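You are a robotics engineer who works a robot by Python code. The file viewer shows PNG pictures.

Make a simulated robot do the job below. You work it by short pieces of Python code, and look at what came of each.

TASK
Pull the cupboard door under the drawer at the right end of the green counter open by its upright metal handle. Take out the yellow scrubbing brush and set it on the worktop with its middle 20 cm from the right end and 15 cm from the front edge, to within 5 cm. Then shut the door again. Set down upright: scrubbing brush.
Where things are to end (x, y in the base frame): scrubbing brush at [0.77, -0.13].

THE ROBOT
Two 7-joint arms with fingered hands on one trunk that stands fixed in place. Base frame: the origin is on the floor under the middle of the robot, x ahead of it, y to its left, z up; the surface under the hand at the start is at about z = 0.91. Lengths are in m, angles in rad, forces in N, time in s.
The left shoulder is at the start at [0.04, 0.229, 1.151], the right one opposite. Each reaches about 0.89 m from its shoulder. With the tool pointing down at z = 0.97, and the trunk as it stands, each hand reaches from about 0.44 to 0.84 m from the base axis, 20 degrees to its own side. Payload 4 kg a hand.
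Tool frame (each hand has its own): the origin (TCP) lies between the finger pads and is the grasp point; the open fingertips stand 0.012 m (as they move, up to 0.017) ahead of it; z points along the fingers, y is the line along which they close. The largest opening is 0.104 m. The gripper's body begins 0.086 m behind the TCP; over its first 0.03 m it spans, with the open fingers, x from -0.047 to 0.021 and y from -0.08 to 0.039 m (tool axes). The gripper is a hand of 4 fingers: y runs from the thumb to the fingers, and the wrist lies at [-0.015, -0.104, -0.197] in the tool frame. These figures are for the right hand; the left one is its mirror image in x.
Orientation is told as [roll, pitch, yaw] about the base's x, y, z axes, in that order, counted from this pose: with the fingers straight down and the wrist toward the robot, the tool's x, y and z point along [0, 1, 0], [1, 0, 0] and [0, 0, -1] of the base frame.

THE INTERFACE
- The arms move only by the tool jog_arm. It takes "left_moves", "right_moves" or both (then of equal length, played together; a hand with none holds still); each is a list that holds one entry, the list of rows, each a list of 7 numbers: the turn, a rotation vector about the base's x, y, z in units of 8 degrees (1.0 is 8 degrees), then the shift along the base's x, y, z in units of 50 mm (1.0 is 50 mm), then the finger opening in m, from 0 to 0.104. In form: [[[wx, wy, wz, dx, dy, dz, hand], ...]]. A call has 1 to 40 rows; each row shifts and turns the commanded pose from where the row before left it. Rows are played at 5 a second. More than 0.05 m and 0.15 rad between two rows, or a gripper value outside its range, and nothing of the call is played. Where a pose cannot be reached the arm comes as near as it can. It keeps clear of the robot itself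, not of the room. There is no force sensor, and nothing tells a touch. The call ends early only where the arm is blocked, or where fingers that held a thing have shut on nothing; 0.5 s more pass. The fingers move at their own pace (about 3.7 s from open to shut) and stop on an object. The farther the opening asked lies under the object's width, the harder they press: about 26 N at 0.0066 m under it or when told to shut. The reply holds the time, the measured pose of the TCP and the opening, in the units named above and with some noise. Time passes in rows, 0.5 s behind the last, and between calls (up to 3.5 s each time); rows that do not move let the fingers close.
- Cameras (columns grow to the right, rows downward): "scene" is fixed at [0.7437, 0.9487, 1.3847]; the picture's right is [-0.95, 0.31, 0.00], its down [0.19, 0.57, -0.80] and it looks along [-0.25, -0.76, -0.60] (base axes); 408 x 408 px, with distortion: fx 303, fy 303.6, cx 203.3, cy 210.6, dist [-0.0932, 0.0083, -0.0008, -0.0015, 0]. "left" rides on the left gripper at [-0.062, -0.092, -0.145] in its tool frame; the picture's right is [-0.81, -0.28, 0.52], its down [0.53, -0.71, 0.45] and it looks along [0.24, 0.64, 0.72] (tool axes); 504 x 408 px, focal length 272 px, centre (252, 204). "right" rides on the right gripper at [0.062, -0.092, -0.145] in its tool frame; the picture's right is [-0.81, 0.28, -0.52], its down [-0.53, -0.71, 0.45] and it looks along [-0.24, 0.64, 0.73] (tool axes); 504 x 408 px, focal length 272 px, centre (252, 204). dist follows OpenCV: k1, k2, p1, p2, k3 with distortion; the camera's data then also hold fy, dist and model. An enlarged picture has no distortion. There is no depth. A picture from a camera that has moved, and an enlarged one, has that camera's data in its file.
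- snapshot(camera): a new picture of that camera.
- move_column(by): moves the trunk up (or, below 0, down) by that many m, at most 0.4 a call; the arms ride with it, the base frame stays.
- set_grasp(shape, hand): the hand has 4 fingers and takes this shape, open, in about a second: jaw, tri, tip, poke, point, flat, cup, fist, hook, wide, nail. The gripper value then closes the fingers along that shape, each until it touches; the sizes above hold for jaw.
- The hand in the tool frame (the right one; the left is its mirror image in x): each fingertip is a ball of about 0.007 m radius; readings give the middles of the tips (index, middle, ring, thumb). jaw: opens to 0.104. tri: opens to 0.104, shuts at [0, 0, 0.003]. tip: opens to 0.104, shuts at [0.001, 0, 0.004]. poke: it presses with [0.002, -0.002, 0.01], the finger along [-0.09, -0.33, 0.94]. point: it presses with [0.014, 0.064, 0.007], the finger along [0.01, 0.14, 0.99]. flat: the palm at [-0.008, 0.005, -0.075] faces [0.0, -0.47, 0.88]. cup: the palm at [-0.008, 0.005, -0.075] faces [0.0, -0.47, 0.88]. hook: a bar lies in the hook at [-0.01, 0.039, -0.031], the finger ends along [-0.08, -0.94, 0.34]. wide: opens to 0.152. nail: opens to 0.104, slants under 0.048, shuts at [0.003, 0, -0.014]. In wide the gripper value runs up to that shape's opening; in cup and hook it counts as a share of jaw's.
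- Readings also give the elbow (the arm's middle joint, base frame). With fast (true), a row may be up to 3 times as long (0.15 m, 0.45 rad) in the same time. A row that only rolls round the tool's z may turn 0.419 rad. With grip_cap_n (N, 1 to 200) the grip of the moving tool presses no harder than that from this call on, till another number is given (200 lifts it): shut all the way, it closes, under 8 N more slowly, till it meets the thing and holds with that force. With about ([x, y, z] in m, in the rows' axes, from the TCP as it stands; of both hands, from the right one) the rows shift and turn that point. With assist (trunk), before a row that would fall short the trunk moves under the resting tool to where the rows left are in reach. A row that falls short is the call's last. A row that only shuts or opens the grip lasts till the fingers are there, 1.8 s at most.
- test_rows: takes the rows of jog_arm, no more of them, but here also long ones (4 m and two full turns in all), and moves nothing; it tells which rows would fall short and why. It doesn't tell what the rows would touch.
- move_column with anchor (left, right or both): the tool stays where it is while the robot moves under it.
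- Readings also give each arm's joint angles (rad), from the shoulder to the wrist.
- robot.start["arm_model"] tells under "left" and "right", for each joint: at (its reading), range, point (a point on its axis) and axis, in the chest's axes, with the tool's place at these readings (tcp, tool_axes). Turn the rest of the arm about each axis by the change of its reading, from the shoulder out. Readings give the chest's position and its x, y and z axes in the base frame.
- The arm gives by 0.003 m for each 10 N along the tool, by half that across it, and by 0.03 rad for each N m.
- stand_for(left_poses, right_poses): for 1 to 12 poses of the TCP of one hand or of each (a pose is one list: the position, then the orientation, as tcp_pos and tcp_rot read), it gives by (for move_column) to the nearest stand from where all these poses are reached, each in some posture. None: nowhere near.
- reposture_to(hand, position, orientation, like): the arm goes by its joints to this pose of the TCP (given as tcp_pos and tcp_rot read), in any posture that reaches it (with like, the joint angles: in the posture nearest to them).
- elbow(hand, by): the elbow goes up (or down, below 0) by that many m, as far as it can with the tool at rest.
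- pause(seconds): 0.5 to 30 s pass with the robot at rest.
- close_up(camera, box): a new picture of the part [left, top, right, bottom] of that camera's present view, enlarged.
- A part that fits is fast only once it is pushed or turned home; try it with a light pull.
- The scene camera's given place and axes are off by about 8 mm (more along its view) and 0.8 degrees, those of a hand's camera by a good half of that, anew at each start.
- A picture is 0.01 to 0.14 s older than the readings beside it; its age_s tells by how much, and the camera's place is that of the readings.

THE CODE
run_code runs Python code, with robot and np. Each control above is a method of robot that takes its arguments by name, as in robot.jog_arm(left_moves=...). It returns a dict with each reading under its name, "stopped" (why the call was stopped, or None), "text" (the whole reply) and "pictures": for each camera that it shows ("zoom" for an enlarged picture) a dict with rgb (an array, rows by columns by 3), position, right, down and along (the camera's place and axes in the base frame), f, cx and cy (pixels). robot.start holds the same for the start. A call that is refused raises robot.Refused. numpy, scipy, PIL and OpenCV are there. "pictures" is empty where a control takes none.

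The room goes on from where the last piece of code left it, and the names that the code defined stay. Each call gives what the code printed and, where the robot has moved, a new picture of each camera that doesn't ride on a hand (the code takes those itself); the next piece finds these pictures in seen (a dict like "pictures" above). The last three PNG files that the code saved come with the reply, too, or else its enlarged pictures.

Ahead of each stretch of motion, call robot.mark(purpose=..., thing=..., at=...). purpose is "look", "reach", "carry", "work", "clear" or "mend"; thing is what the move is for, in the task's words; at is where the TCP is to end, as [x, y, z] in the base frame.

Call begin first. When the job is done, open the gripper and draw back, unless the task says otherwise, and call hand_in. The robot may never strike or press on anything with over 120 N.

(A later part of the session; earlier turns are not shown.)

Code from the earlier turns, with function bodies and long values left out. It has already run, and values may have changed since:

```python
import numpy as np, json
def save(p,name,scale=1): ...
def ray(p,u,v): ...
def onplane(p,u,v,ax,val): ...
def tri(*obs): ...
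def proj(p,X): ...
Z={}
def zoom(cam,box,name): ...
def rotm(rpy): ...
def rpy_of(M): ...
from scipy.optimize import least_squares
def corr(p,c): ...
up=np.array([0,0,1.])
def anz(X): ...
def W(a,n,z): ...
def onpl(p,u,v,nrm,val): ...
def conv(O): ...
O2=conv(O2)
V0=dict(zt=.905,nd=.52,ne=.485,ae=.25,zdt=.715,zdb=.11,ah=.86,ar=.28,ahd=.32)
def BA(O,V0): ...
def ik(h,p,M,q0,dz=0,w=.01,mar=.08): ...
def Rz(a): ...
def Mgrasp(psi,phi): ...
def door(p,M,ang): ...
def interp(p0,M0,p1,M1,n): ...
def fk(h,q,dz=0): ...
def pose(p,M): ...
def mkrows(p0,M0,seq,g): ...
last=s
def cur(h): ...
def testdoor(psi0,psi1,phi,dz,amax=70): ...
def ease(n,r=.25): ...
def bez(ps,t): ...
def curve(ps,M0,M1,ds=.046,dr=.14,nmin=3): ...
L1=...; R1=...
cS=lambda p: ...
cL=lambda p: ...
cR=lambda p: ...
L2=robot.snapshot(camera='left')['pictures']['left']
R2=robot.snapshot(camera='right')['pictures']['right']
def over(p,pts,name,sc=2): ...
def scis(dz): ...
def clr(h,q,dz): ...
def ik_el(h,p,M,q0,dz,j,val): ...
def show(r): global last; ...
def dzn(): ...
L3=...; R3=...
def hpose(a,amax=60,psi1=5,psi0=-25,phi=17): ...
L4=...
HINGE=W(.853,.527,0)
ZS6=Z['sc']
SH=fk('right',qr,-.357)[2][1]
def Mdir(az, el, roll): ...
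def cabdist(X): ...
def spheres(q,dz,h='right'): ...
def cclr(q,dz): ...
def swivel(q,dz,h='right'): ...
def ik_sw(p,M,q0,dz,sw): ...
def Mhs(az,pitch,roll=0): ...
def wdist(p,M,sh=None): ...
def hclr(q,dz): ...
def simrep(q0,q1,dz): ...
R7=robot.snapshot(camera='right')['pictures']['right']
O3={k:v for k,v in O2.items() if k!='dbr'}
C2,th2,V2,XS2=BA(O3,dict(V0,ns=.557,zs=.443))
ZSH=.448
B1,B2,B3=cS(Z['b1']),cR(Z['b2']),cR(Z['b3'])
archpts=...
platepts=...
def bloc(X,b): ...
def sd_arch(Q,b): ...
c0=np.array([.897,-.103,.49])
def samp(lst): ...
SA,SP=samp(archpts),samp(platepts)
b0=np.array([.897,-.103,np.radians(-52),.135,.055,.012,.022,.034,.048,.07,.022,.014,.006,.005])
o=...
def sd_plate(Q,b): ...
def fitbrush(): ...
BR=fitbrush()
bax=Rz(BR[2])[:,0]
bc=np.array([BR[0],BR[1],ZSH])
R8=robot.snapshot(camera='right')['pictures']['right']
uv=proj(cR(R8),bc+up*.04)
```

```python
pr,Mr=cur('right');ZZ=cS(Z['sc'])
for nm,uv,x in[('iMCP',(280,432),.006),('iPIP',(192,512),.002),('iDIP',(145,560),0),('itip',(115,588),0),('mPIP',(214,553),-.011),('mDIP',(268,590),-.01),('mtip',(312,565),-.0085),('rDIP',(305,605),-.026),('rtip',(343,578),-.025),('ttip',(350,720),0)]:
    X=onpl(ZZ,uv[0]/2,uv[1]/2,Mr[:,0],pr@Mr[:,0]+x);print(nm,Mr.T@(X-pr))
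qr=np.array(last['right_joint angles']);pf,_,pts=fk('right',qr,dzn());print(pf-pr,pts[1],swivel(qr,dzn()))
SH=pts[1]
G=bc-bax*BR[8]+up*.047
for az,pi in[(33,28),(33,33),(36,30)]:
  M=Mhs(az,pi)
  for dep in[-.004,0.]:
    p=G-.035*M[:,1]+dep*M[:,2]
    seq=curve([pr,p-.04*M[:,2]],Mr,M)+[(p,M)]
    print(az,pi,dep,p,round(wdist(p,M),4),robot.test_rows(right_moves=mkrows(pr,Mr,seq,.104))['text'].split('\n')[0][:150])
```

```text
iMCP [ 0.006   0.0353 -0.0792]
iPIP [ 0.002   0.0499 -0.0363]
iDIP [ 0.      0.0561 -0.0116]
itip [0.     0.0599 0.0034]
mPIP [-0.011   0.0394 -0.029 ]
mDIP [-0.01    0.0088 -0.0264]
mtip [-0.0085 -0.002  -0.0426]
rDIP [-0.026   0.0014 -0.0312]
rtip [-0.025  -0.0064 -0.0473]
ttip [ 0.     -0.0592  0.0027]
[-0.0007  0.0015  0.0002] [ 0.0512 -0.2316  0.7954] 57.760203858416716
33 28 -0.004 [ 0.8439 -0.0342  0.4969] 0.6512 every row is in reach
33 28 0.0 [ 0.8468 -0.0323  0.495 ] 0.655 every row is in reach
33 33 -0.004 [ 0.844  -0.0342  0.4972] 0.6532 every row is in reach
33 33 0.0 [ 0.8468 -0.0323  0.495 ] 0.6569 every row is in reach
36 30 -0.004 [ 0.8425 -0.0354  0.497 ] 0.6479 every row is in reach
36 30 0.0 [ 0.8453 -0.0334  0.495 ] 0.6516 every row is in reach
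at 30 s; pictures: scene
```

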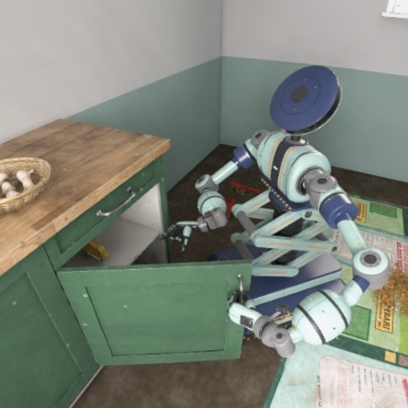

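```python
IT=np.array([0,.0575,.0035])
def fingers(g=.099):
    t=g/.099;y=.007+.0505*t
    ch=[[(.006,.033,-.079),(.002,.042+.006*t,-.03-.006*t),(0,.02+.034*t,-.006-.006*t),(0,y,.0035)],
        [(-.011,.033,-.079),(-.011,.038,-.029),(-.01,.007,-.027),(-.0085,-.003,-.045)],
        [(-.03,.028,-.079),(-.028,.032,-.034),(-.026,0,-.033),(-.025,-.006,-.051)],
        [(0,-.035,-.075),(0,-y-.006*(1-t)+.003*t,-.02),(0,-y-.0015,.002)]]
    return [np.vstack([np.linspace(a,b,8) for a,b in zip(c,c[1:])]) for c in ch]
def fclr(p,M,g=.099,b=None):
    b=BR if b is None else b;out=[]
    for F in fingers(g):
        X=p+F@M.T;Q=bloc(X,b);out.append(min(sd_arch(Q,b).min(),sd_plate(Q,b).min(),Q[:,2].min())-.008)
    return np.round(out,4)
M1=Mhs(31,27);TIP1=G+.023*bax+.002*np.array([np.cos(.6),np.sin(.6),0]);p1=TIP1-M1@IT
print(p1,wdist(p1,M1),fclr(p1,M1))
pp=G+M1[:,2]*-.001;print('pinch',fclr(pp,M1,.016))
for az in[16,20,24]:
    M0=Mhs(az,27);p0=TIP1-.045*M1[:,2]-M0@IT
    seq=curve([pr,[.72,.03,.545],p0],Mr,M0)
    print(az,p0,wdist(p0,M0),np.min([fclr(p,M) for p,M in seq+interp(p0,M0,p1,M1,8)],0),robot.test_rows(right_moves=mkrows(pr,Mr,seq+[(p1,M1)],.104))['text'].split('\n')[0][:150])
    for sw in[25,60,90]:
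        q=qr.copy();cs=[]
        for p,M in seq+interp(p0,M0,p1,M1,3):
            q,e=ik_sw(p,M,q,dzn(),sw);cs.append(min(cclr(q,dzn()).min(),hclr(q,dzn())))
        print('  ',sw,np.round(cs,3),q.round(2))
```

```text
[ 0.8484 -0.0318  0.4966] 0.657717766457098 [0.0033 0.0093 0.0113 0.0397]
pinch [-0.0015  0.0094  0.0104 -0.0002]
16 [ 0.8274 -0.0457  0.517 ] 0.6511287102647956 [0.0033 0.0093 0.0113 0.0397] right hand would fall short: row 9 (row 9: the arm is stretched; short by 0.007 m and 0.052 rad; no clear posture reaches the last pose from here; wit
   25 [0.118 0.096 0.073 0.058 0.052 0.045 0.038 0.035 0.028 0.021 0.015] [ 1.04 -0.18 -0.6   0.44 -0.7  -0.61  2.53]
   60 [0.118 0.096 0.073 0.058 0.052 0.045 0.038 0.035 0.028 0.019 0.011] [ 1.14 -0.1  -1.18  0.44 -0.27 -0.67  2.74]
   90 [0.102 0.087 0.071 0.057 0.044 0.033 0.03  0.032 0.022 0.014 0.007] [ 1.25 -0.09 -1.68  0.44  0.1  -0.68  2.93]
20 [ 0.8237 -0.0472  0.517 ] 0.6396315929939139 [0.0033 0.0093 0.0113 0.0397] right hand would fall short: row 8 (row 8: the arm is stretched; short by 0.004 m and 0.017 rad; no clear posture reaches the last pose from here; wit
   25 [0.116 0.088 0.065 0.054 0.047 0.039 0.035 0.028 0.021 0.015] [ 1.04 -0.18 -0.6   0.44 -0.7  -0.61  2.53]
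   60 [0.116 0.088 0.065 0.054 0.042 0.026 0.022 0.017 0.013 0.011] [ 1.14 -0.1  -1.18  0.44 -0.27 -0.67  2.74]
   90 [0.1   0.08  0.061 0.044 0.028 0.016 0.013 0.009 0.007 0.007] [ 1.25 -0.09 -1.68  0.44  0.1  -0.68  2.93]
24 [ 0.82   -0.0489  0.517 ] 0.6292483469330896 [0.0033 0.0093 0.0113 0.0397] right hand would fall short: row 8 (row 8: the arm is stretched; short by 0.004 m and 0.017 rad; no clear posture reaches the last pose from here; wit
   25 [0.116 0.088 0.064 0.054 0.047 0.039 0.032 0.028 0.021 0.015] [ 1.04 -0.18 -0.6   0.44 -0.7  -0.61  2.53]
   60 [0.116 0.088 0.064 0.054 0.034 0.015 0.007 0.006 0.007 0.011] [ 1.14 -0.1  -1.18  0.44 -0.27 -0.67  2.74]
   90 [ 0.1    0.078  0.057  0.038  0.02   0.005 -0.001 -0.001  0.001  0.007] [ 1.25 -0.09 -1.68  0.44  0.1  -0.68  2.93]
at 30 s; pictures: scene
```

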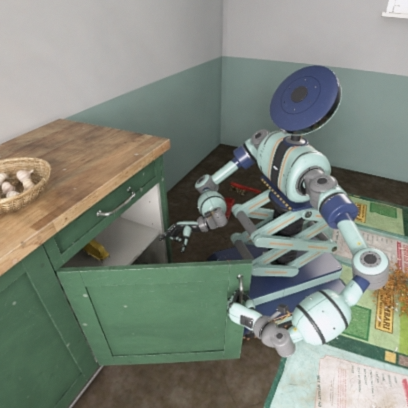

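```python
HANDP=np.array([[0,.058,.003],[0,-.06,.002],[.002,.048,-.036],[-.028,.032,-.034],[-.026,0,-.033],[.006,.033,-.079],[-.035,.028,-.079]])
bcr=np.cross(up,bax)
TIP1=G+.022*bax-.001*bcr
M0=Mhs(18,27);p0=TIP1-.045*M1[:,2]-M0@IT
seq=curve([pr,[.73,.04,.545],p0],Mr,M0,ds=.036)
Rm=mkrows(pr,Mr,seq,.104);t=robot.test_rows(right_moves=Rm);print(t['text'],p0)
if t['text'].startswith('every'):
    robot.mark(purpose='reach',thing='yellow scrubbing brush',at=[.846,-.033,.497])
    show(robot.jog_arm(right_moves=Rm))
    def rstat():
        q=np.array(last['right_joint angles']);c=cclr(q,dzn());print('swivel',round(swivel(q,dzn())),'clr',c.round(3),'lift',round(clr('right',q,dzn()),3),last['right_fingertips'])
    rstat()
    R9=robot.snapshot(camera='right')['pictures']['right'];st9=last
    def outline(b):
        hs,H,rb=b[8:11];pts=[(-hs,0,z) for z in(b[7],.047)]+[(hs,0,z) for z in(b[7],.047)]+[(x,0,H) for x in(-.04,0,.04)]+[(sx*(b[3]/2-.003),sy*(b[4]/2-b[14]-.002),b[7]) for sx in(-1,1) for sy in(-1,1)]
        return np.array(pts)@Rz(b[2]).T+[b[0],b[1],ZSH]
    over(cR(R9),list(outline(BR))+[XS2['bFR'],XS2['bFL']],'R9.png')
    uv=proj(cR(R9),bc+up*.04-.015*bax);zoom('right',[int(uv[0]-120),int(uv[1]-97),int(uv[0]+120),int(uv[1]+97)],'b5');save(Z['b5'],'b5.png',2)
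    zoom('scene',[75,180,195,300],'sc');save(Z['sc'],'sc.png',2)
```

```text
every row is in reach
right fingertips at the last pose, as now bent (base frame): [[0.842, -0.101, 0.516], [0.778, -0.057, 0.53], [0.765, -0.059, 0.519], [0.806, 0.01, 0.517]] [ 0.8225 -0.0473  0.517 ]
stopped None t 32.8 trunk [0.0, 0.507] [0.0109, -0.003, 0.7973]
left [0.4426, 0.3968, 0.6048] [-1.272, 0.003, -0.382] 0.0002 q [1.223, 1.412, -1.599, 1.339, -0.113, 1.299, 2.62] elbow [0.1174, 0.5652, 0.7674]
right [0.8223, -0.0448, 0.5193] [1.103, -0.002, -1.264] 0.0987 q [1.155, -0.058, -1.311, 0.67, -0.155, -1.08, 2.836] elbow [0.3569, -0.1815, 0.6652]
swivel 67 clr [0.07  0.039 0.029 0.03  0.042 0.064 0.115 0.101 0.124 0.102 0.06  0.074 0.063] lift 0.115 [[0.0007, 0.0582, 0.0023], [-0.0084, -0.0031, -0.0469], [-0.0241, -0.006, -0.0551], [0.0001, -0.0601, 0.0022]]
b5 (408, 504, 3) {'position': array([0.6988, 0.0103, 0.6407]), 'right': array([-0.7055, -0.5156, -0.4862]), 'down': array([-0.0595,  0.7267, -0.6844]), 'along': array([ 0.7063, -0.454 , -0.5433]), 'f': 570.5, 'cx': 266.7, 'cy': 180.9, 'age_s': 0.043}
sc (408, 408, 3) {'position': array([0.7437, 0.9487, 1.3847]), 'right': array([-0.9499,  0.3126,  0.    ]), 'down': array([ 0.1882,  0.572 , -0.7984]), 'along': array([-0.2496, -0.7584, -0.6021]), 'f': 1004.3, 'cx': 435.2, 'cy': 103.6, 'age_s': 0.083}
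at 33 s; pictures: scene, R9.png, b5.png, sc.png
```

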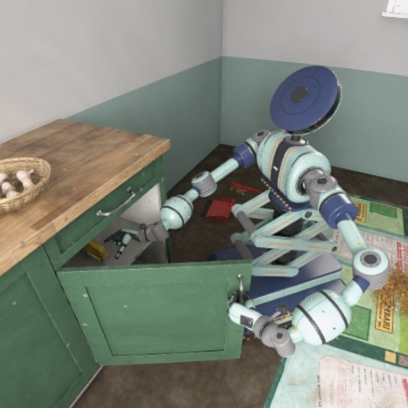

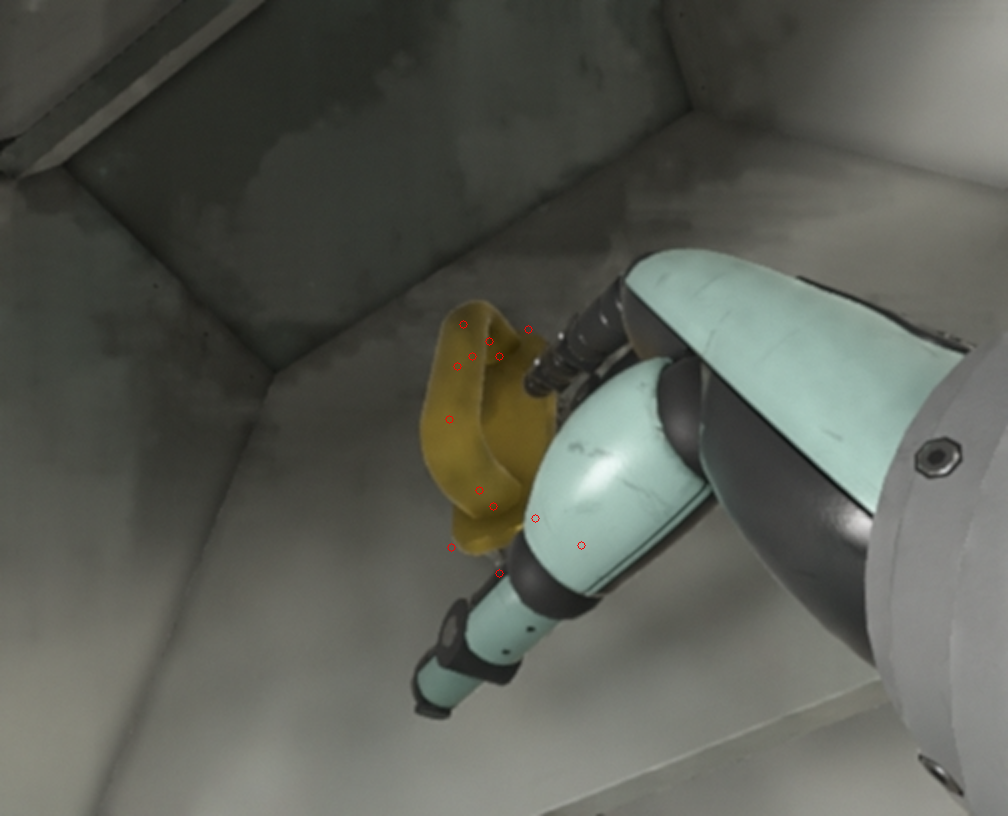

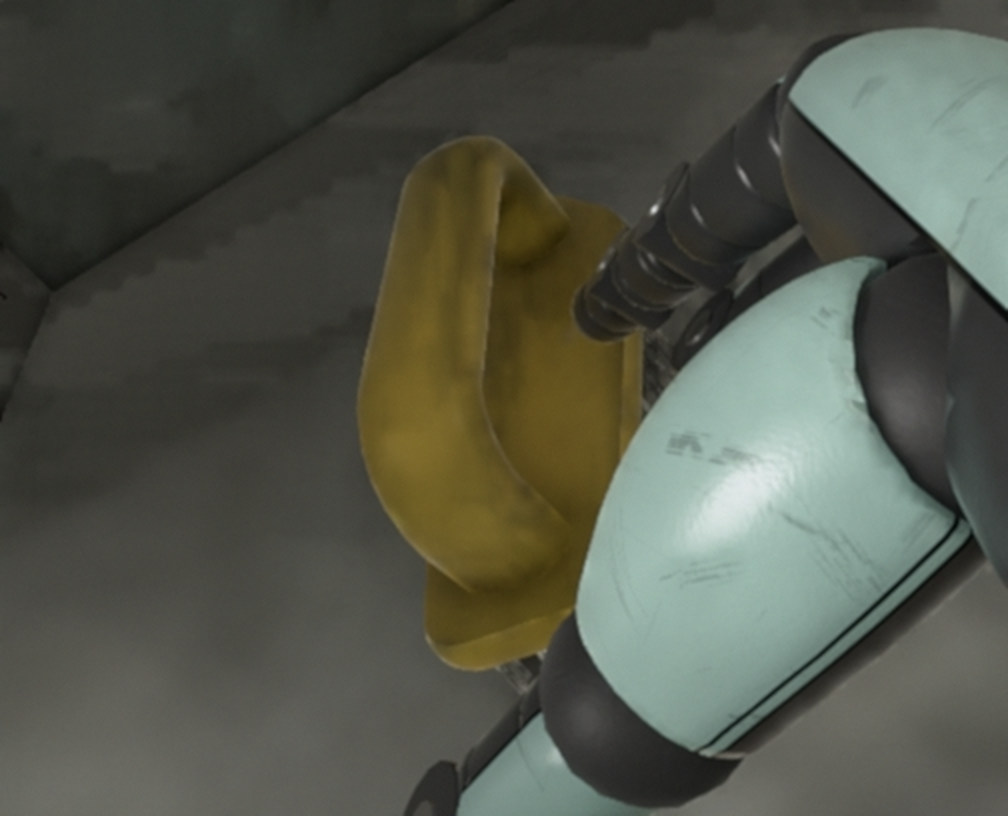

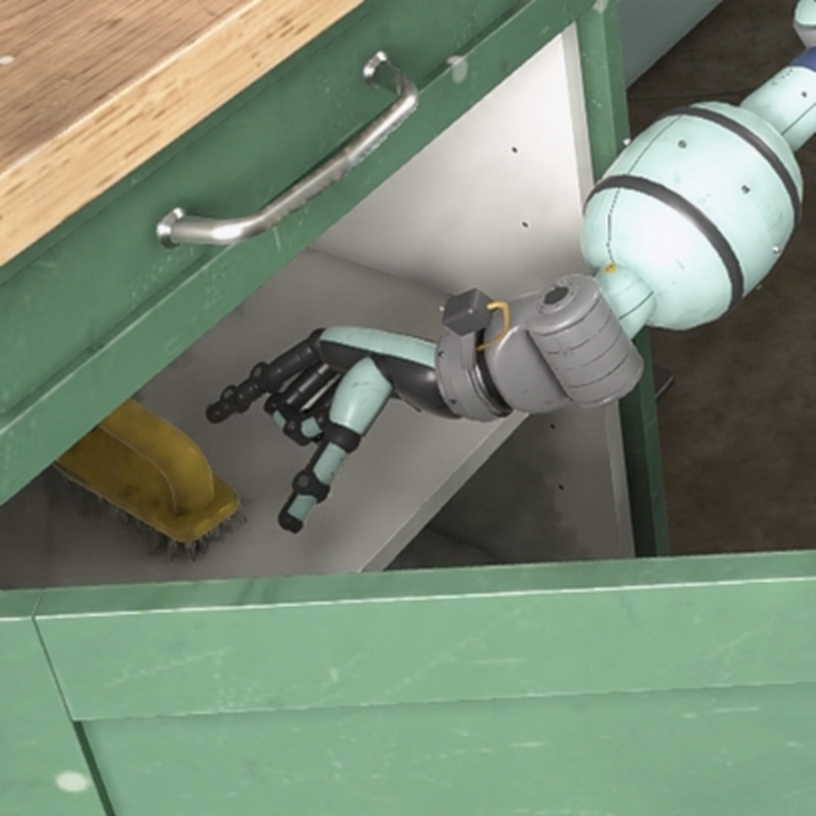

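```python
B4,B5=cR(Z['b4']),cR(Z['b5'])
archpts+=[(B5,[(410,172),(395,235),(378,305),(360,385),(365,460),(390,520),(425,562),(470,590),(568,521),(530,485),(495,435),(483,380),(488,310),(496,230),(480,135),(520,160),(567,215)]),
(B4,[(425,155),(380,225),(325,310),(278,385),(266,440),(290,530),(350,608),(487,563),(445,512),(410,465),(401,415),(430,352),(500,240),(520,245),(550,285),(510,112),(580,145),(652,235)])]
platepts+=[(B5,[(427,570),(424,625),(440,658),(475,670),(535,653),(640,400),(640,345),(622,220),(590,202)]),
(B4,[(350,615),(326,665),(340,703),(370,716),(440,699),(515,671),(545,635),(610,520),(700,350),(729,280),(708,232),(660,208),(540,290),(490,335),(420,467)])]
BR=fitbrush();bax=Rz(BR[2])[:,0];bcr=np.cross(up,bax);bc=np.array([BR[0],BR[1],ZSH]);G=bc-bax*BR[8]+up*.047;print(G)
pr,Mr=cur('right');ZZ=cS(Z['sc'])
for f in(0,3): print('tip px',proj(ZZ,pr+Mr@np.array(last['right_fingertips'][f]))*2,proj(B5,pr+Mr@np.array(last['right_fingertips'][f]))*2)
print('seen tip',tri((ZZ,217/2,411/2),(B5,604/2,310/2)),pr+Mr@IT)
qr=np.array(last['right_joint angles'])
for az,pi,back,cr,hh in[(31,25,.022,-.001,.047),(31,25,.022,-.003,.048),(29,25,.021,-.003,.048),(29,25,.021,-.004,.049),(27,25,.021,-.005,.049)]:
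    M1=Mhs(az,pi);T=bc-bax*(BR[8]-back)+up*hh+cr*bcr;p1=T-M1@IT
    print(az,pi,back,cr,hh,p1,round(wdist(p1,M1),4),fclr(p1,M1),[round(cclr(ik_sw(p1,M1,qr,dzn(),sw)[0],dzn()).min(),3) for sw in(20,67)],robot.test_rows(right_moves=mkrows(pr,Mr,interp(pr,Mr,p1,M1,4),.104))['text'].split('\n')[0][:110])
```

```text
{'x': 0.8989, 'y': -0.1107, 'yaw': -0.9751, 'L': 0.1539, 'W': 0.058, 'rc': 0.014, 'z0': 0.0238, 'z1': 0.0345, 'hs': 0.0593, 'H': 0.0737, 'rb': 0.0181, 'hw': 0.0122, 'ht': 0.0063, 'rr': 0.0032, 'barrel': 0.0058} -55.86846061213377
[-0.3 -0.8 -0.5  0.1 -0.1 -1.5  1.4 -0.3  0.  -0.5 -0.7  3.1  3.   1.2 -0.8 -0.4  0.3  0.1  0.3  0.6  0.8  0.8  0.5 -1.3  0.8 -0.2 -0.7 -0.6 -0.1
  0.1  0.1  1.4 -0.4 -3.  -2.   0.4 -0.2 -0.5 -0.1  0.  -0.4 -0.3 -0.3 -3.1  2.8  1.4  0.8  0.4  0.  -6.2 -0.4 -0.3  2.3  0.2  0.2  0.3  0.2  0.6
  0.7 -0.1  1.6  0.5 -0.4 -0.3 -0.4  0.5 -0.3 -1.3 -0.6 -2.3  0.8  0.4 -0.2  3.9  2.8  1.4  0.   1.   0.1 -2.   0.4  0.7  0.5 -0.2 -0.2 -0.2 -1.
 -0.9 -0.2  0.8  0.1 -0.6  0.1 -0.2 -0.9 -0.2  2.9  2.5 -1.8  2.6 -1.3  1.9  1.  -0.8 -2.1 -1.6 -0.9 -1.7 -1.7 -0.8  0.1  2.4  0.6 -1.3 -0.5  0.4
 -0.1 -0.1  0.5 -0.5 -0.6  1.6  2.6 -0.6  2.5 -1.9  1.3 -0.5 -0.  -0.1 -0.   0.1 -0.   0.   0.   0.   0.   0.1 -0.1 -0.   0.  -0.   0.   0. ]
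[ 0.8656 -0.0616  0.495 ]
tip px [219.3803 412.9748] [603.0323 322.814 ]
tip px [294.1524 519.5564] [390.5906 974.5177]
seen tip (array([ 0.8435, -0.1024,  0.5192]), [0.0003174594421372587, 0.0003174594421372779]) [ 0.8426 -0.0987  0.5178]
31 25 0.022 -0.001 0.047 [ 0.8448 -0.0328  0.4965] 0.6542 [0.0045 0.0114 0.0133 0.0396] [np.float64(0.025), np.float64(0.005)] every row is in reach
31 25 0.022 -0.003 0.048 [ 0.8431 -0.0339  0.4975] 0.652 [0.0051 0.0133 0.0155 0.0406] [np.float64(0.024), np.float64(0.003)] every row is in reach
29 25 0.021 -0.003 0.048 [ 0.8443 -0.032   0.4975] 0.6558 [0.0037 0.013  0.0151 0.0406] [np.float64(0.032), np.float64(0.013)] every row is in reach
29 25 0.021 -0.004 0.049 [ 0.8434 -0.0325  0.4985] 0.6545 [0.004  0.0143 0.0164 0.0416] [np.float64(0.031), np.float64(0.012)] every row is in reach
27 25 0.021 -0.005 0.049 [ 0.8443 -0.032   0.4985] 0.6579 [0.004  0.0145 0.0167 0.0416] [np.float64(0.038), np.float64(0.021)] right hand would fall short: row 4 (row 4: the arm is stretched; short by 0.004 m and 0.017 rad; no clear post
at 33 s; pictures: scene
```

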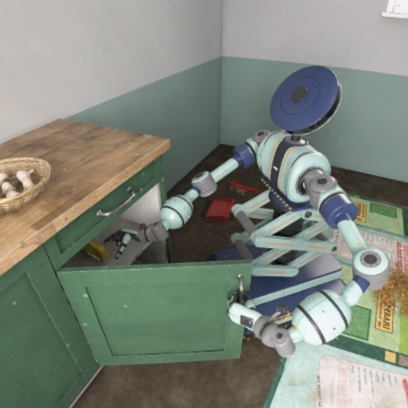

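```python
M1=Mhs(29,25);T=bc-bax*(BR[8]-.0185)+up*.0475-.002*bcr;p1=T-M1@IT
seq=curve([pr,(pr+p1)/2-up*.003,p1],Mr,M1,ds=.01,dr=.06);Rm=mkrows(pr,Mr,seq,.104)
t=robot.test_rows(right_moves=Rm);print(t['text'],p1,wdist(p1,M1),[round(cclr(ik_sw(p,M,qr,dzn(),70)[0],dzn()).min(),3) for p,M in seq])
def lookR(n,box=(75,200,165,290)):
    p=robot.snapshot(camera='right')['pictures']['right'];Z['R'+n]=p
    r=robot.close_up(camera='right',box=[130,110,370,304]);Z['r'+n]=r['pictures']['zoom'];save(Z['r'+n],'r.png',2)
    r=robot.close_up(camera='scene',box=list(box));Z['s'+n]=r['pictures']['zoom'];save(Z['s'+n],'s.png',2);Z['st'+n]=last
if t['text'].startswith('every'):
    robot.mark(purpose='reach',thing='yellow scrubbing brush',at=[float(v) for v in p1])
    show(robot.jog_arm(right_moves=Rm));rstat();lookR('10')
```

```text
every row is in reach
right fingertips at the last pose, as now bent (base frame): [[0.873, -0.081, 0.494], [0.801, -0.051, 0.507], [0.787, -0.055, 0.496], [0.815, 0.022, 0.495]] [ 0.8437 -0.0293  0.497 ] 0.6562277701460539 [np.float64(0.025), np.float64(0.022), np.float64(0.019), np.float64(0.016), np.float64(0.015)]
stopped None t 34.6 trunk [0.0, 0.507] [0.0115, -0.004, 0.7954]
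left [0.4426, 0.3968, 0.6047] [-1.274, 0.003, -0.382] 0.0002 q [1.223, 1.412, -1.599, 1.339, -0.112, 1.299, 2.62] elbow [0.1199, 0.5645, 0.7645]
right [0.844, -0.0316, 0.4946] [1.13, -0.004, -1.067] 0.0987 q [1.154, -0.098, -1.34, 0.463, -0.211, -0.73, 2.873] elbow [0.3538, -0.1638, 0.6654]
swivel 69 clr [0.069 0.03  0.018 0.016 0.025 0.046 0.092 0.096 0.128 0.069 0.076 0.044 0.036] lift 0.109 [[0.0007, 0.0582, 0.0023], [-0.0084, -0.0031, -0.0469], [-0.0241, -0.006, -0.0551], [0.0001, -0.0601, 0.0022]]
at 35 s; pictures: scene, r.png, s.png
```

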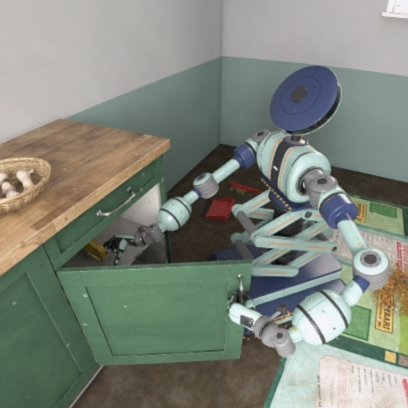

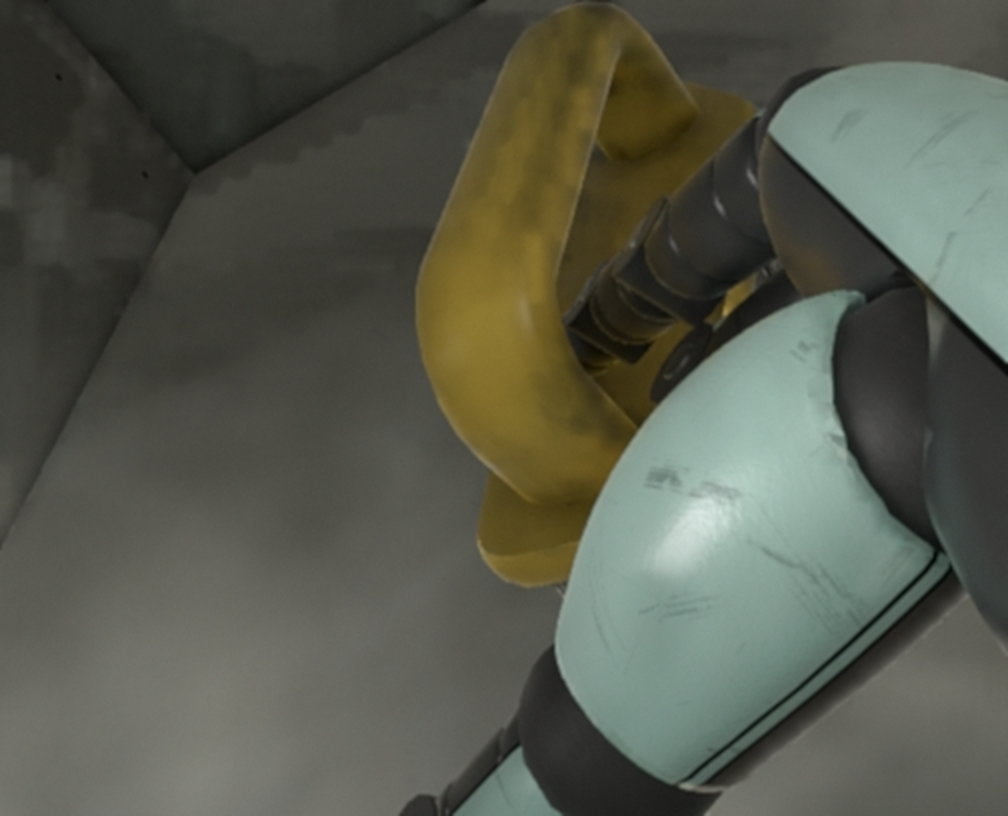

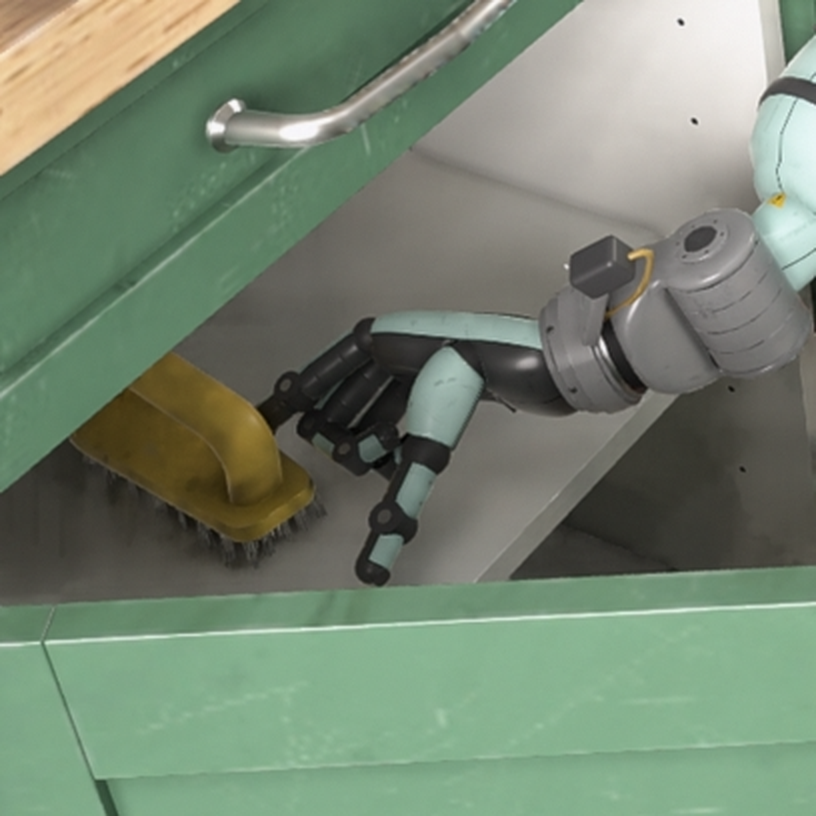

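```python
pr,Mr=cur('right');qr=np.array(last['right_joint angles'])
M2=Mhs(31,25);T=pr+Mr@IT-.009*bax+.0055*bcr+.001*up;p2=T-M2@IT
seq=interp(pr,Mr,p2,M2,2)
print(p2,wdist(p2,M2),cclr(ik_sw(p2,M2,qr,dzn(),70)[0],dzn()).min())
gs=[.104,.104]+list(np.linspace(.095,.02,11))+[0.0]
Rm=mkrows(pr,Mr,seq+[seq[-1]]*12,gs);t=robot.test_rows(right_moves=Rm);print(t['text'])
if t['text'].startswith('every'):
    robot.mark(purpose='reach',thing='yellow scrubbing brush',at=[float(v) for v in p2])
    show(robot.jog_arm(right_moves=Rm));rstat();lookR('11')
```

```text
[ 0.8417 -0.0222  0.4958] 0.6548454901222865 0.013248272862424929
every row is in reach
right fingertips at the last pose, as now bent (base frame): [[0.873, -0.07, 0.495], [0.8, -0.043, 0.508], [0.786, -0.047, 0.497], [0.811, 0.03, 0.496]]
stopped None t 42.0 trunk [0.0, 0.507] [0.0113, -0.004, 0.7954]
left [0.4426, 0.3969, 0.6047] [-1.272, 0.003, -0.382] 0.0002 q [1.223, 1.412, -1.599, 1.339, -0.112, 1.299, 2.62] elbow [0.1199, 0.5645, 0.7645]
right [0.8413, -0.0211, 0.4969] [1.135, 0.003, -1.026] 0.0154 q [1.147, -0.075, -1.335, 0.518, -0.209, -0.719, 2.855] elbow [0.3556, -0.1761, 0.6641]
swivel 69 clr [0.067 0.028 0.016 0.014 0.023 0.044 0.091 0.099 0.127 0.071 0.077 0.045 0.038] lift 0.11 [[0.0008, 0.0128, 0.0036], [-0.0074, -0.0033, -0.0584], [-0.0247, -0.005, -0.0655], [-0.0014, -0.0127, 0.0019]]
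at 42 s; pictures: scene, r.png, s.png
```

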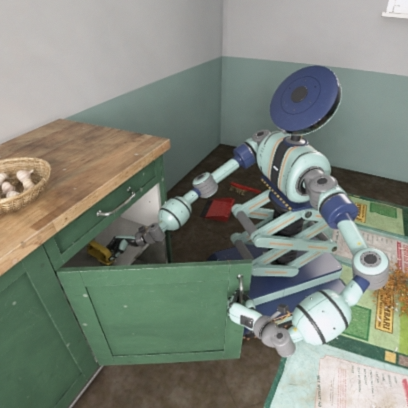

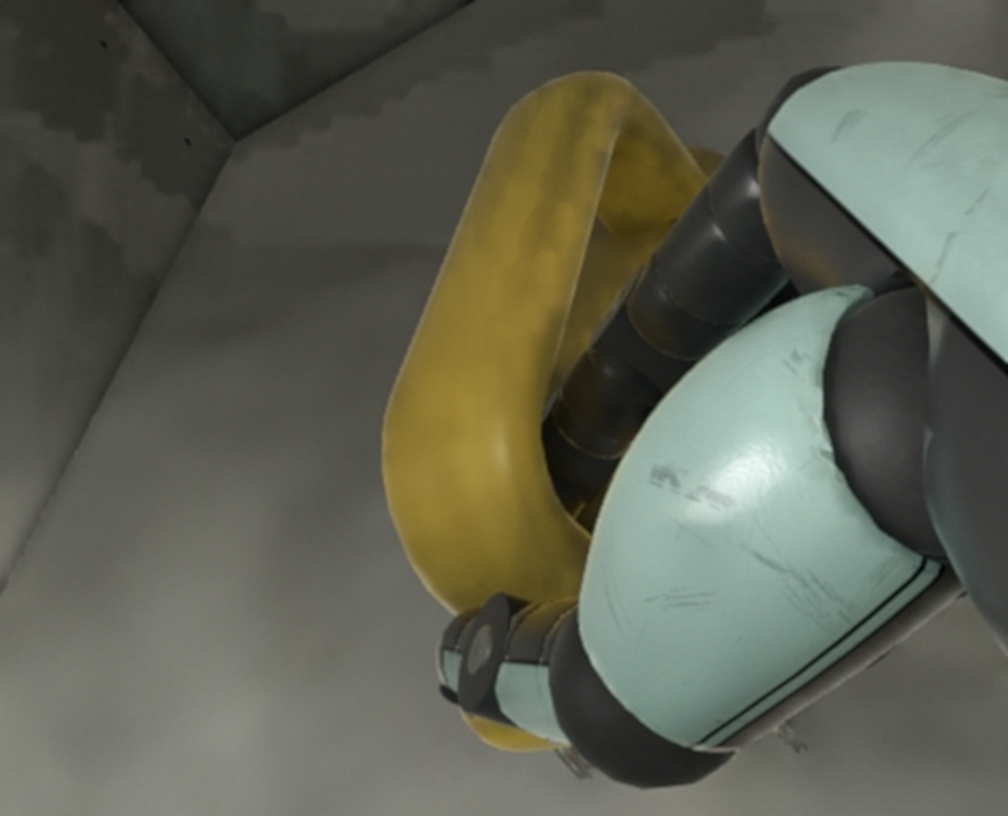

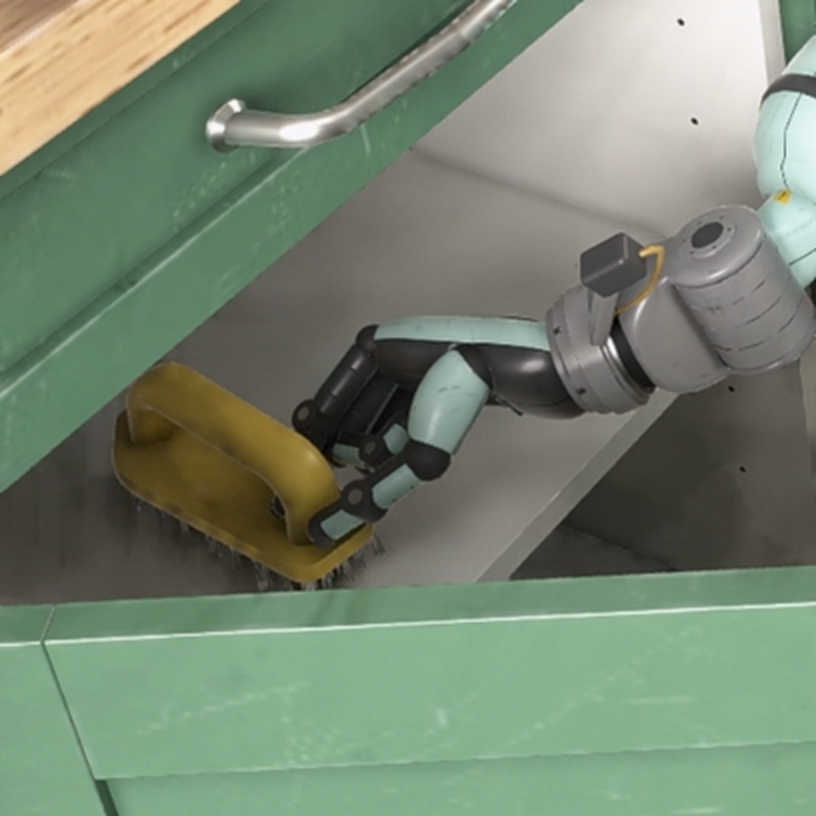

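```python
pr,Mr=cur('right');PG,MGR=pr.copy(),Mr.copy()
p3=pr+up*.03-.008*bax
seq=curve([pr,pr+up*.018,p3],Mr,Mr,ds=.008);Rm=mkrows(pr,Mr,seq,0.)
robot.mark(purpose='carry',thing='yellow scrubbing brush',at=[.73,-.09,.958])
show(robot.jog_arm(right_moves=Rm));rstat();lookR('12')
```

```text
stopped None t 43.5 trunk [0.0, 0.507] [0.0115, -0.004, 0.7954]
left [0.4426, 0.3968, 0.6047] [-1.276, 0.005, -0.386] 0.0002 q [1.223, 1.412, -1.599, 1.339, -0.112, 1.3, 2.62] elbow [0.1199, 0.5645, 0.7645]
right [0.8363, -0.0155, 0.5274] [1.133, 0.006, -1.025] 0.015 q [1.157, -0.014, -1.3, 0.695, -0.155, -0.827, 2.766] elbow [0.3568, -0.1945, 0.6636]
swivel 67 clr [0.06  0.023 0.012 0.011 0.022 0.044 0.095 0.088 0.122 0.096 0.056 0.075 0.067] lift 0.121 [[0.0008, 0.0128, 0.0036], [-0.0085, -0.0021, -0.059], [-0.0247, -0.005, -0.0655], [0.0026, -0.0125, 0.0004]]
at 44 s; pictures: scene, r.png, s.png
```

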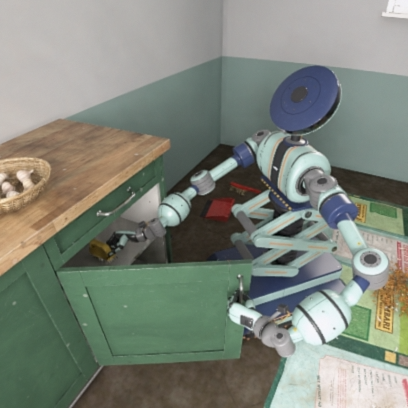

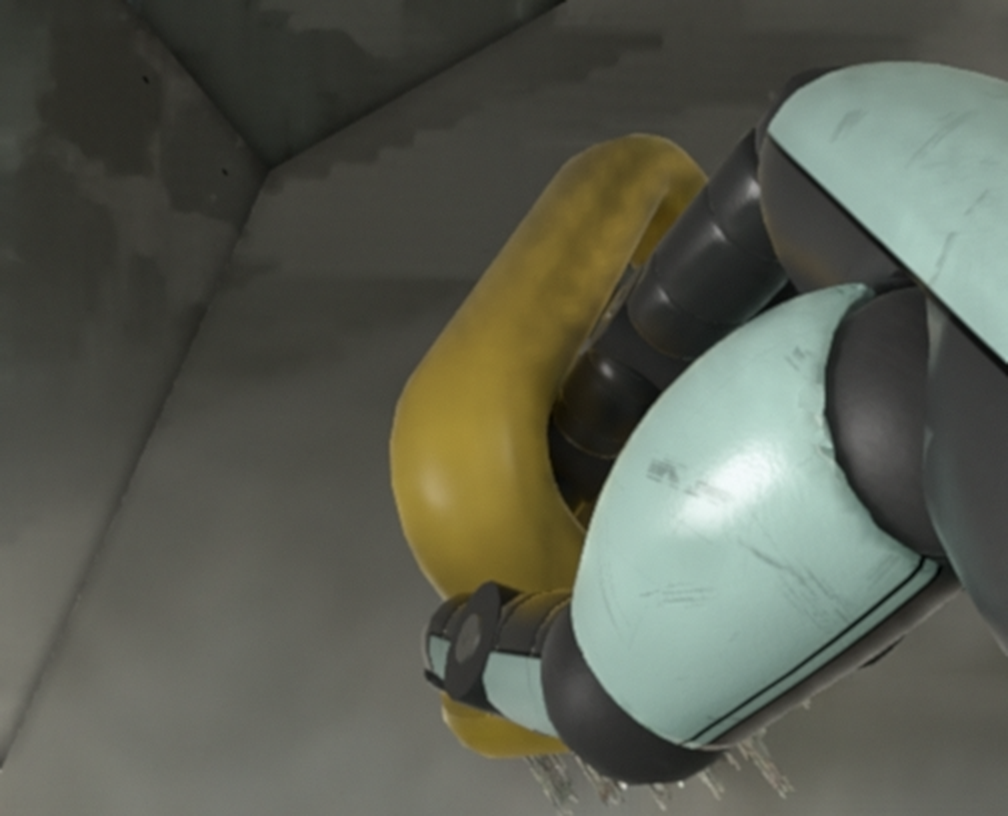

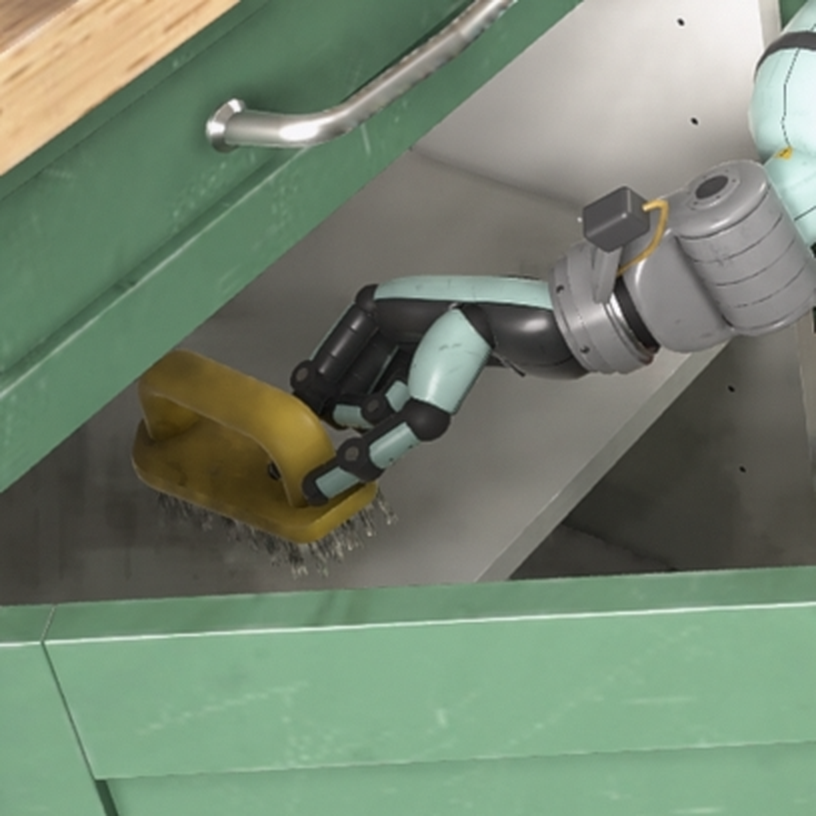

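```python
pr,Mr=cur('right');qr=np.array(last['right_joint angles'])
M4=Mhs(28,25);p4=pr+up*.022-.024*bax
print(wdist(p4,M4),cclr(ik_sw(p4,M4,qr,dzn(),70)[0],dzn()).round(3))
seq=curve([pr,p4],Mr,M4,ds=.009);Rm=mkrows(pr,Mr,seq,0.)
show(robot.jog_arm(right_moves=Rm));rstat();lookR('13')
```

```text
0.6342744474915306 [0.064 0.037 0.029 0.032 0.045 0.068 0.106 0.09  0.117 0.086 0.055 0.084 0.092]
stopped None t 45.0 trunk [0.0, 0.507] [0.0116, -0.0041, 0.7953]
left [0.4427, 0.3967, 0.6047] [-1.276, 0.005, -0.386] 0.0002 q [1.223, 1.412, -1.599, 1.339, -0.112, 1.299, 2.62] elbow [0.1199, 0.5645, 0.7645]
right [0.8231, 0.0056, 0.5478] [1.132, -0.001, -1.08] 0.015 q [1.197, -0.03, -1.374, 0.773, -0.096, -0.984, 2.796] elbow [0.3597, -0.1889, 0.676]
swivel 71 clr [0.066 0.039 0.031 0.034 0.047 0.07  0.111 0.095 0.118 0.091 0.061 0.089 0.088] lift 0.128 [[0.0008, 0.0128, 0.0036], [-0.0085, -0.0021, -0.059], [-0.0247, -0.005, -0.0655], [0.0026, -0.0125, 0.0004]]
at 45 s; pictures: scene, r.png, s.png
```

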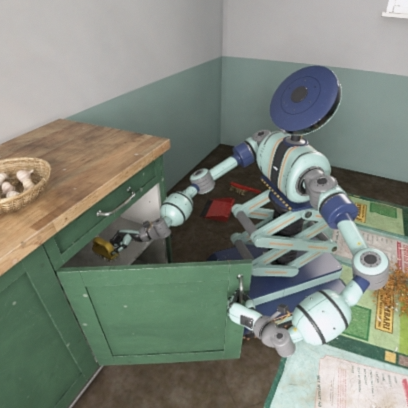

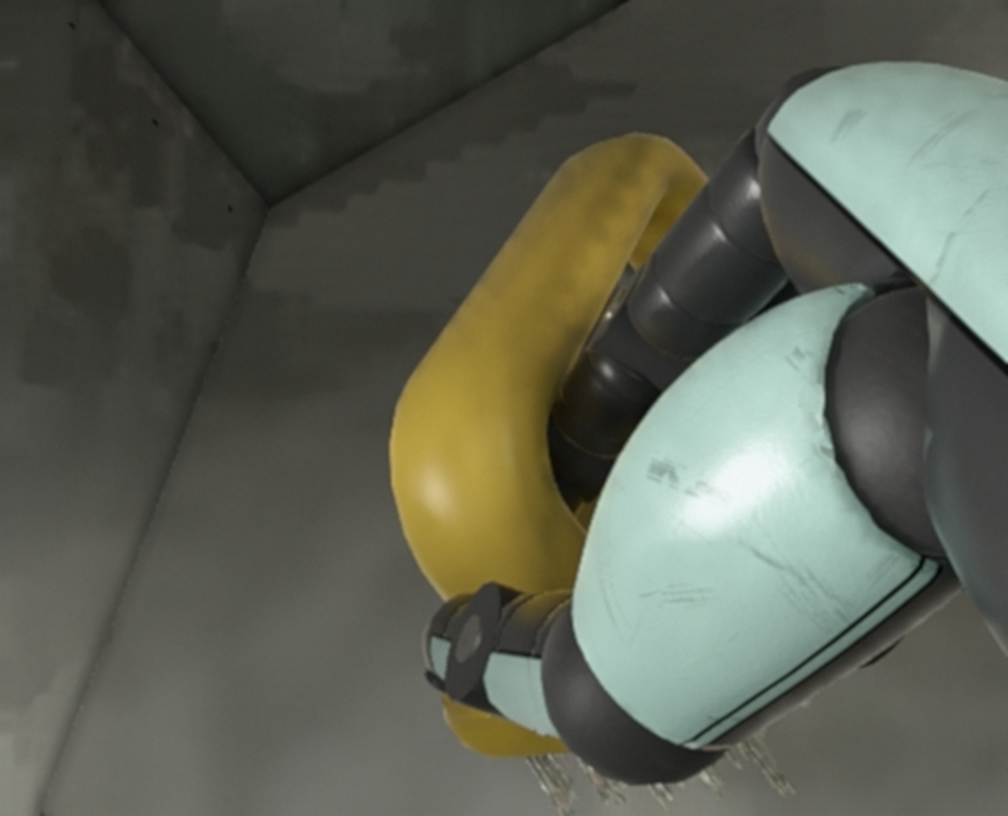

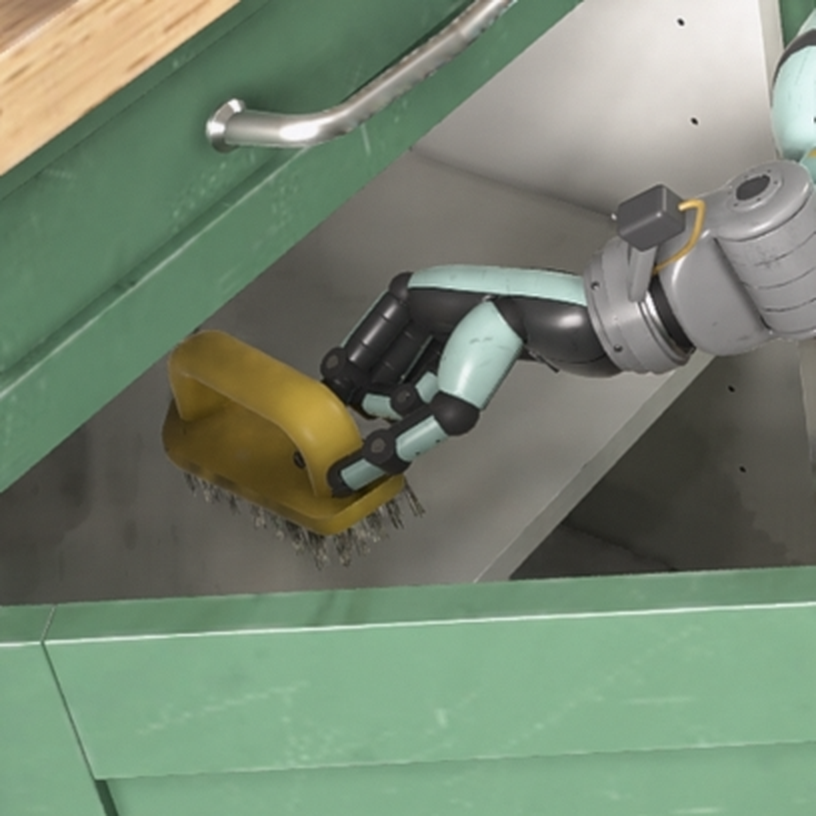

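```python
from scipy.interpolate import CubicSpline
pr,Mr=cur('right');qr=np.array(last['right_joint angles'])
# brush corner points in the tool frame (10 deg droop)
Mb=Mhs(0,25);ax_=Rz(np.radians(4))@np.array([0,-np.cos(.19),-np.sin(.19)]);cr_=Rz(np.radians(4))[:,0];up_=np.cross(ax_,cr_)
BT=np.array([Mb.T@(ax_*u+cr_*v+up_*w) for u in(-.02,.06,.14) for v in(-.032,.032) for w in(-.05,.035)])
def doordist(X,ang=58):
    q=anz(HINGE+Rz(np.radians(ang))@(X-HINGE));d=np.maximum(np.array([.27,.52,.14])-q,q-np.array([.855,.548,.725]));return np.linalg.norm(np.maximum(d,0))
def bclr(p,M): return min(min(cabdist(p+M@b),doordist(p+M@b)) for b in BT)
def spl(way,n,r=.2):
    way=np.array(way,float);u=np.r_[0,np.cumsum(np.linalg.norm(np.diff(way[:,:3],axis=0),axis=1))]
    cs=CubicSpline(u,way,bc_type='natural');return [(w[:3],Mhs(*w[3:])) for w in cs(u[-1]*ease(n,r))]
ZT=.909;AZ=36
MP=Mhs(AZ,25);bdir=Rz(np.radians(AZ+4-90))[:,0];PP=np.array([.77,-.13,ZT+.0489])-.0595*bdir;print(PP)
way=[list(pr)+[28,25,0],[.76,.075,.565,29,25,0],[.65,.13,.60,38,25,0],[.585,.14,.70,46,25,0],[.57,.135,.85,48,25,0],[.585,.115,.985,46,25,0],[.645,.035,1.035,41,25,0],list(PP+up*.06-.006*bdir)+[AZ,25,0]]
seq=spl(way,36)
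print(np.array([p for p,M in seq])[::3]);print('brush',np.round([bclr(p,M) for p,M in seq],3))
for sw in[40,60,80,100]:
    q=qr.copy();cs=[];qs=[]
    for p,M in seq+[(PP,MP)]:
        q,e=ik_sw(p,M,q,dzn(),sw);cs.append(min(cclr(q,dzn()).min(),hclr(q,dzn())));qs.append(q)
    print(sw,np.round(cs,3));print('   ',np.min(qs,0).round(2),np.max(qs,0).round(2))
print(robot.test_rows(right_moves=mkrows(pr,Mr,seq+[(PP,MP)],0.))['text'])
```

```text
[ 0.7318 -0.0844  0.9579]
[[ 0.8201  0.0095  0.5488]
 [ 0.7959  0.0395  0.5562]
 [ 0.7396  0.0897  0.5688]
 [ 0.6621  0.1262  0.5924]
 [ 0.6036  0.1394  0.6555]
 [ 0.5757  0.1389  0.74  ]
 [ 0.5701  0.1355  0.8274]
 [ 0.5712  0.1328  0.9202]
 [ 0.5917  0.1063  0.997 ]
 [ 0.6408  0.0407  1.0339]
 [ 0.6906 -0.0277  1.0325]
 [ 0.72   -0.0687  1.0214]]
brush [0.028 0.03  0.032 0.036 0.04  0.044 0.048 0.053 0.063 0.083 0.095 0.085 0.074 0.062 0.06  0.041 0.02  0.019 0.037 0.024 0.024 0.03  0.033 0.022
 0.015 0.031 0.043 0.05  0.053 0.052 0.049 0.045 0.041 0.038 0.036 0.034]
40 [ 0.051  0.057  0.066  0.076  0.09   0.096  0.104  0.117  0.128  0.136  0.139  0.139  0.135  0.124  0.113  0.103  0.097  0.096  0.098  0.102  0.101
  0.099  0.101  0.103  0.095  0.086  0.079  0.072  0.06   0.046  0.034  0.025  0.019  0.015  0.012  0.011 -0.025]
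    [ 0.85 -0.26 -1.07  0.79 -0.44 -1.89  1.84] [ 1.66  0.16 -0.55  1.87  0.25 -0.95  2.55]
60 [ 0.038  0.043  0.051  0.062  0.074  0.087  0.101  0.112  0.122  0.129  0.135  0.133  0.129  0.124  0.113  0.103  0.097  0.096  0.098  0.097  0.096
  0.088  0.079  0.075  0.075  0.077  0.078  0.074  0.068  0.058  0.05   0.044  0.041  0.039  0.038  0.037 -0.002]
    [ 1.07 -0.09 -1.32  0.79 -0.21 -1.85  2.04] [ 1.79  0.32 -0.81  1.87  0.52 -0.99  2.72]
80 [0.03  0.036 0.043 0.054 0.066 0.078 0.091 0.101 0.108 0.11  0.109 0.108 0.106 0.105 0.103 0.102 0.097 0.09  0.083 0.081 0.084 0.085 0.088 0.092
 0.098 0.103 0.101 0.096 0.09  0.083 0.078 0.074 0.07  0.067 0.065 0.065 0.024]
    [ 1.26 -0.04 -1.59  0.79  0.02 -1.73  2.21] [ 1.97  0.42 -1.09  1.87  0.77 -1.01  2.91]
100 [0.03  0.035 0.043 0.053 0.065 0.078 0.091 0.099 0.098 0.096 0.095 0.095 0.095 0.092 0.09  0.085 0.083 0.085 0.088 0.092 0.098 0.099 0.101 0.103
 0.105 0.106 0.108 0.106 0.106 0.105 0.101 0.097 0.094 0.09  0.088 0.087 0.027]
    [ 1.39 -0.07 -1.87  0.79  0.25 -1.56  2.35] [ 2.18  0.45 -1.37  1.87  1.01 -0.99  3.14]
every row is in reach
right fingertips at the last pose, as now bent (base frame): [[0.742, -0.094, 0.958], [0.685, -0.117, 0.976], [0.673, -0.122, 0.963], [0.726, -0.074, 0.96]]
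at 45 s; pictures: scene
```

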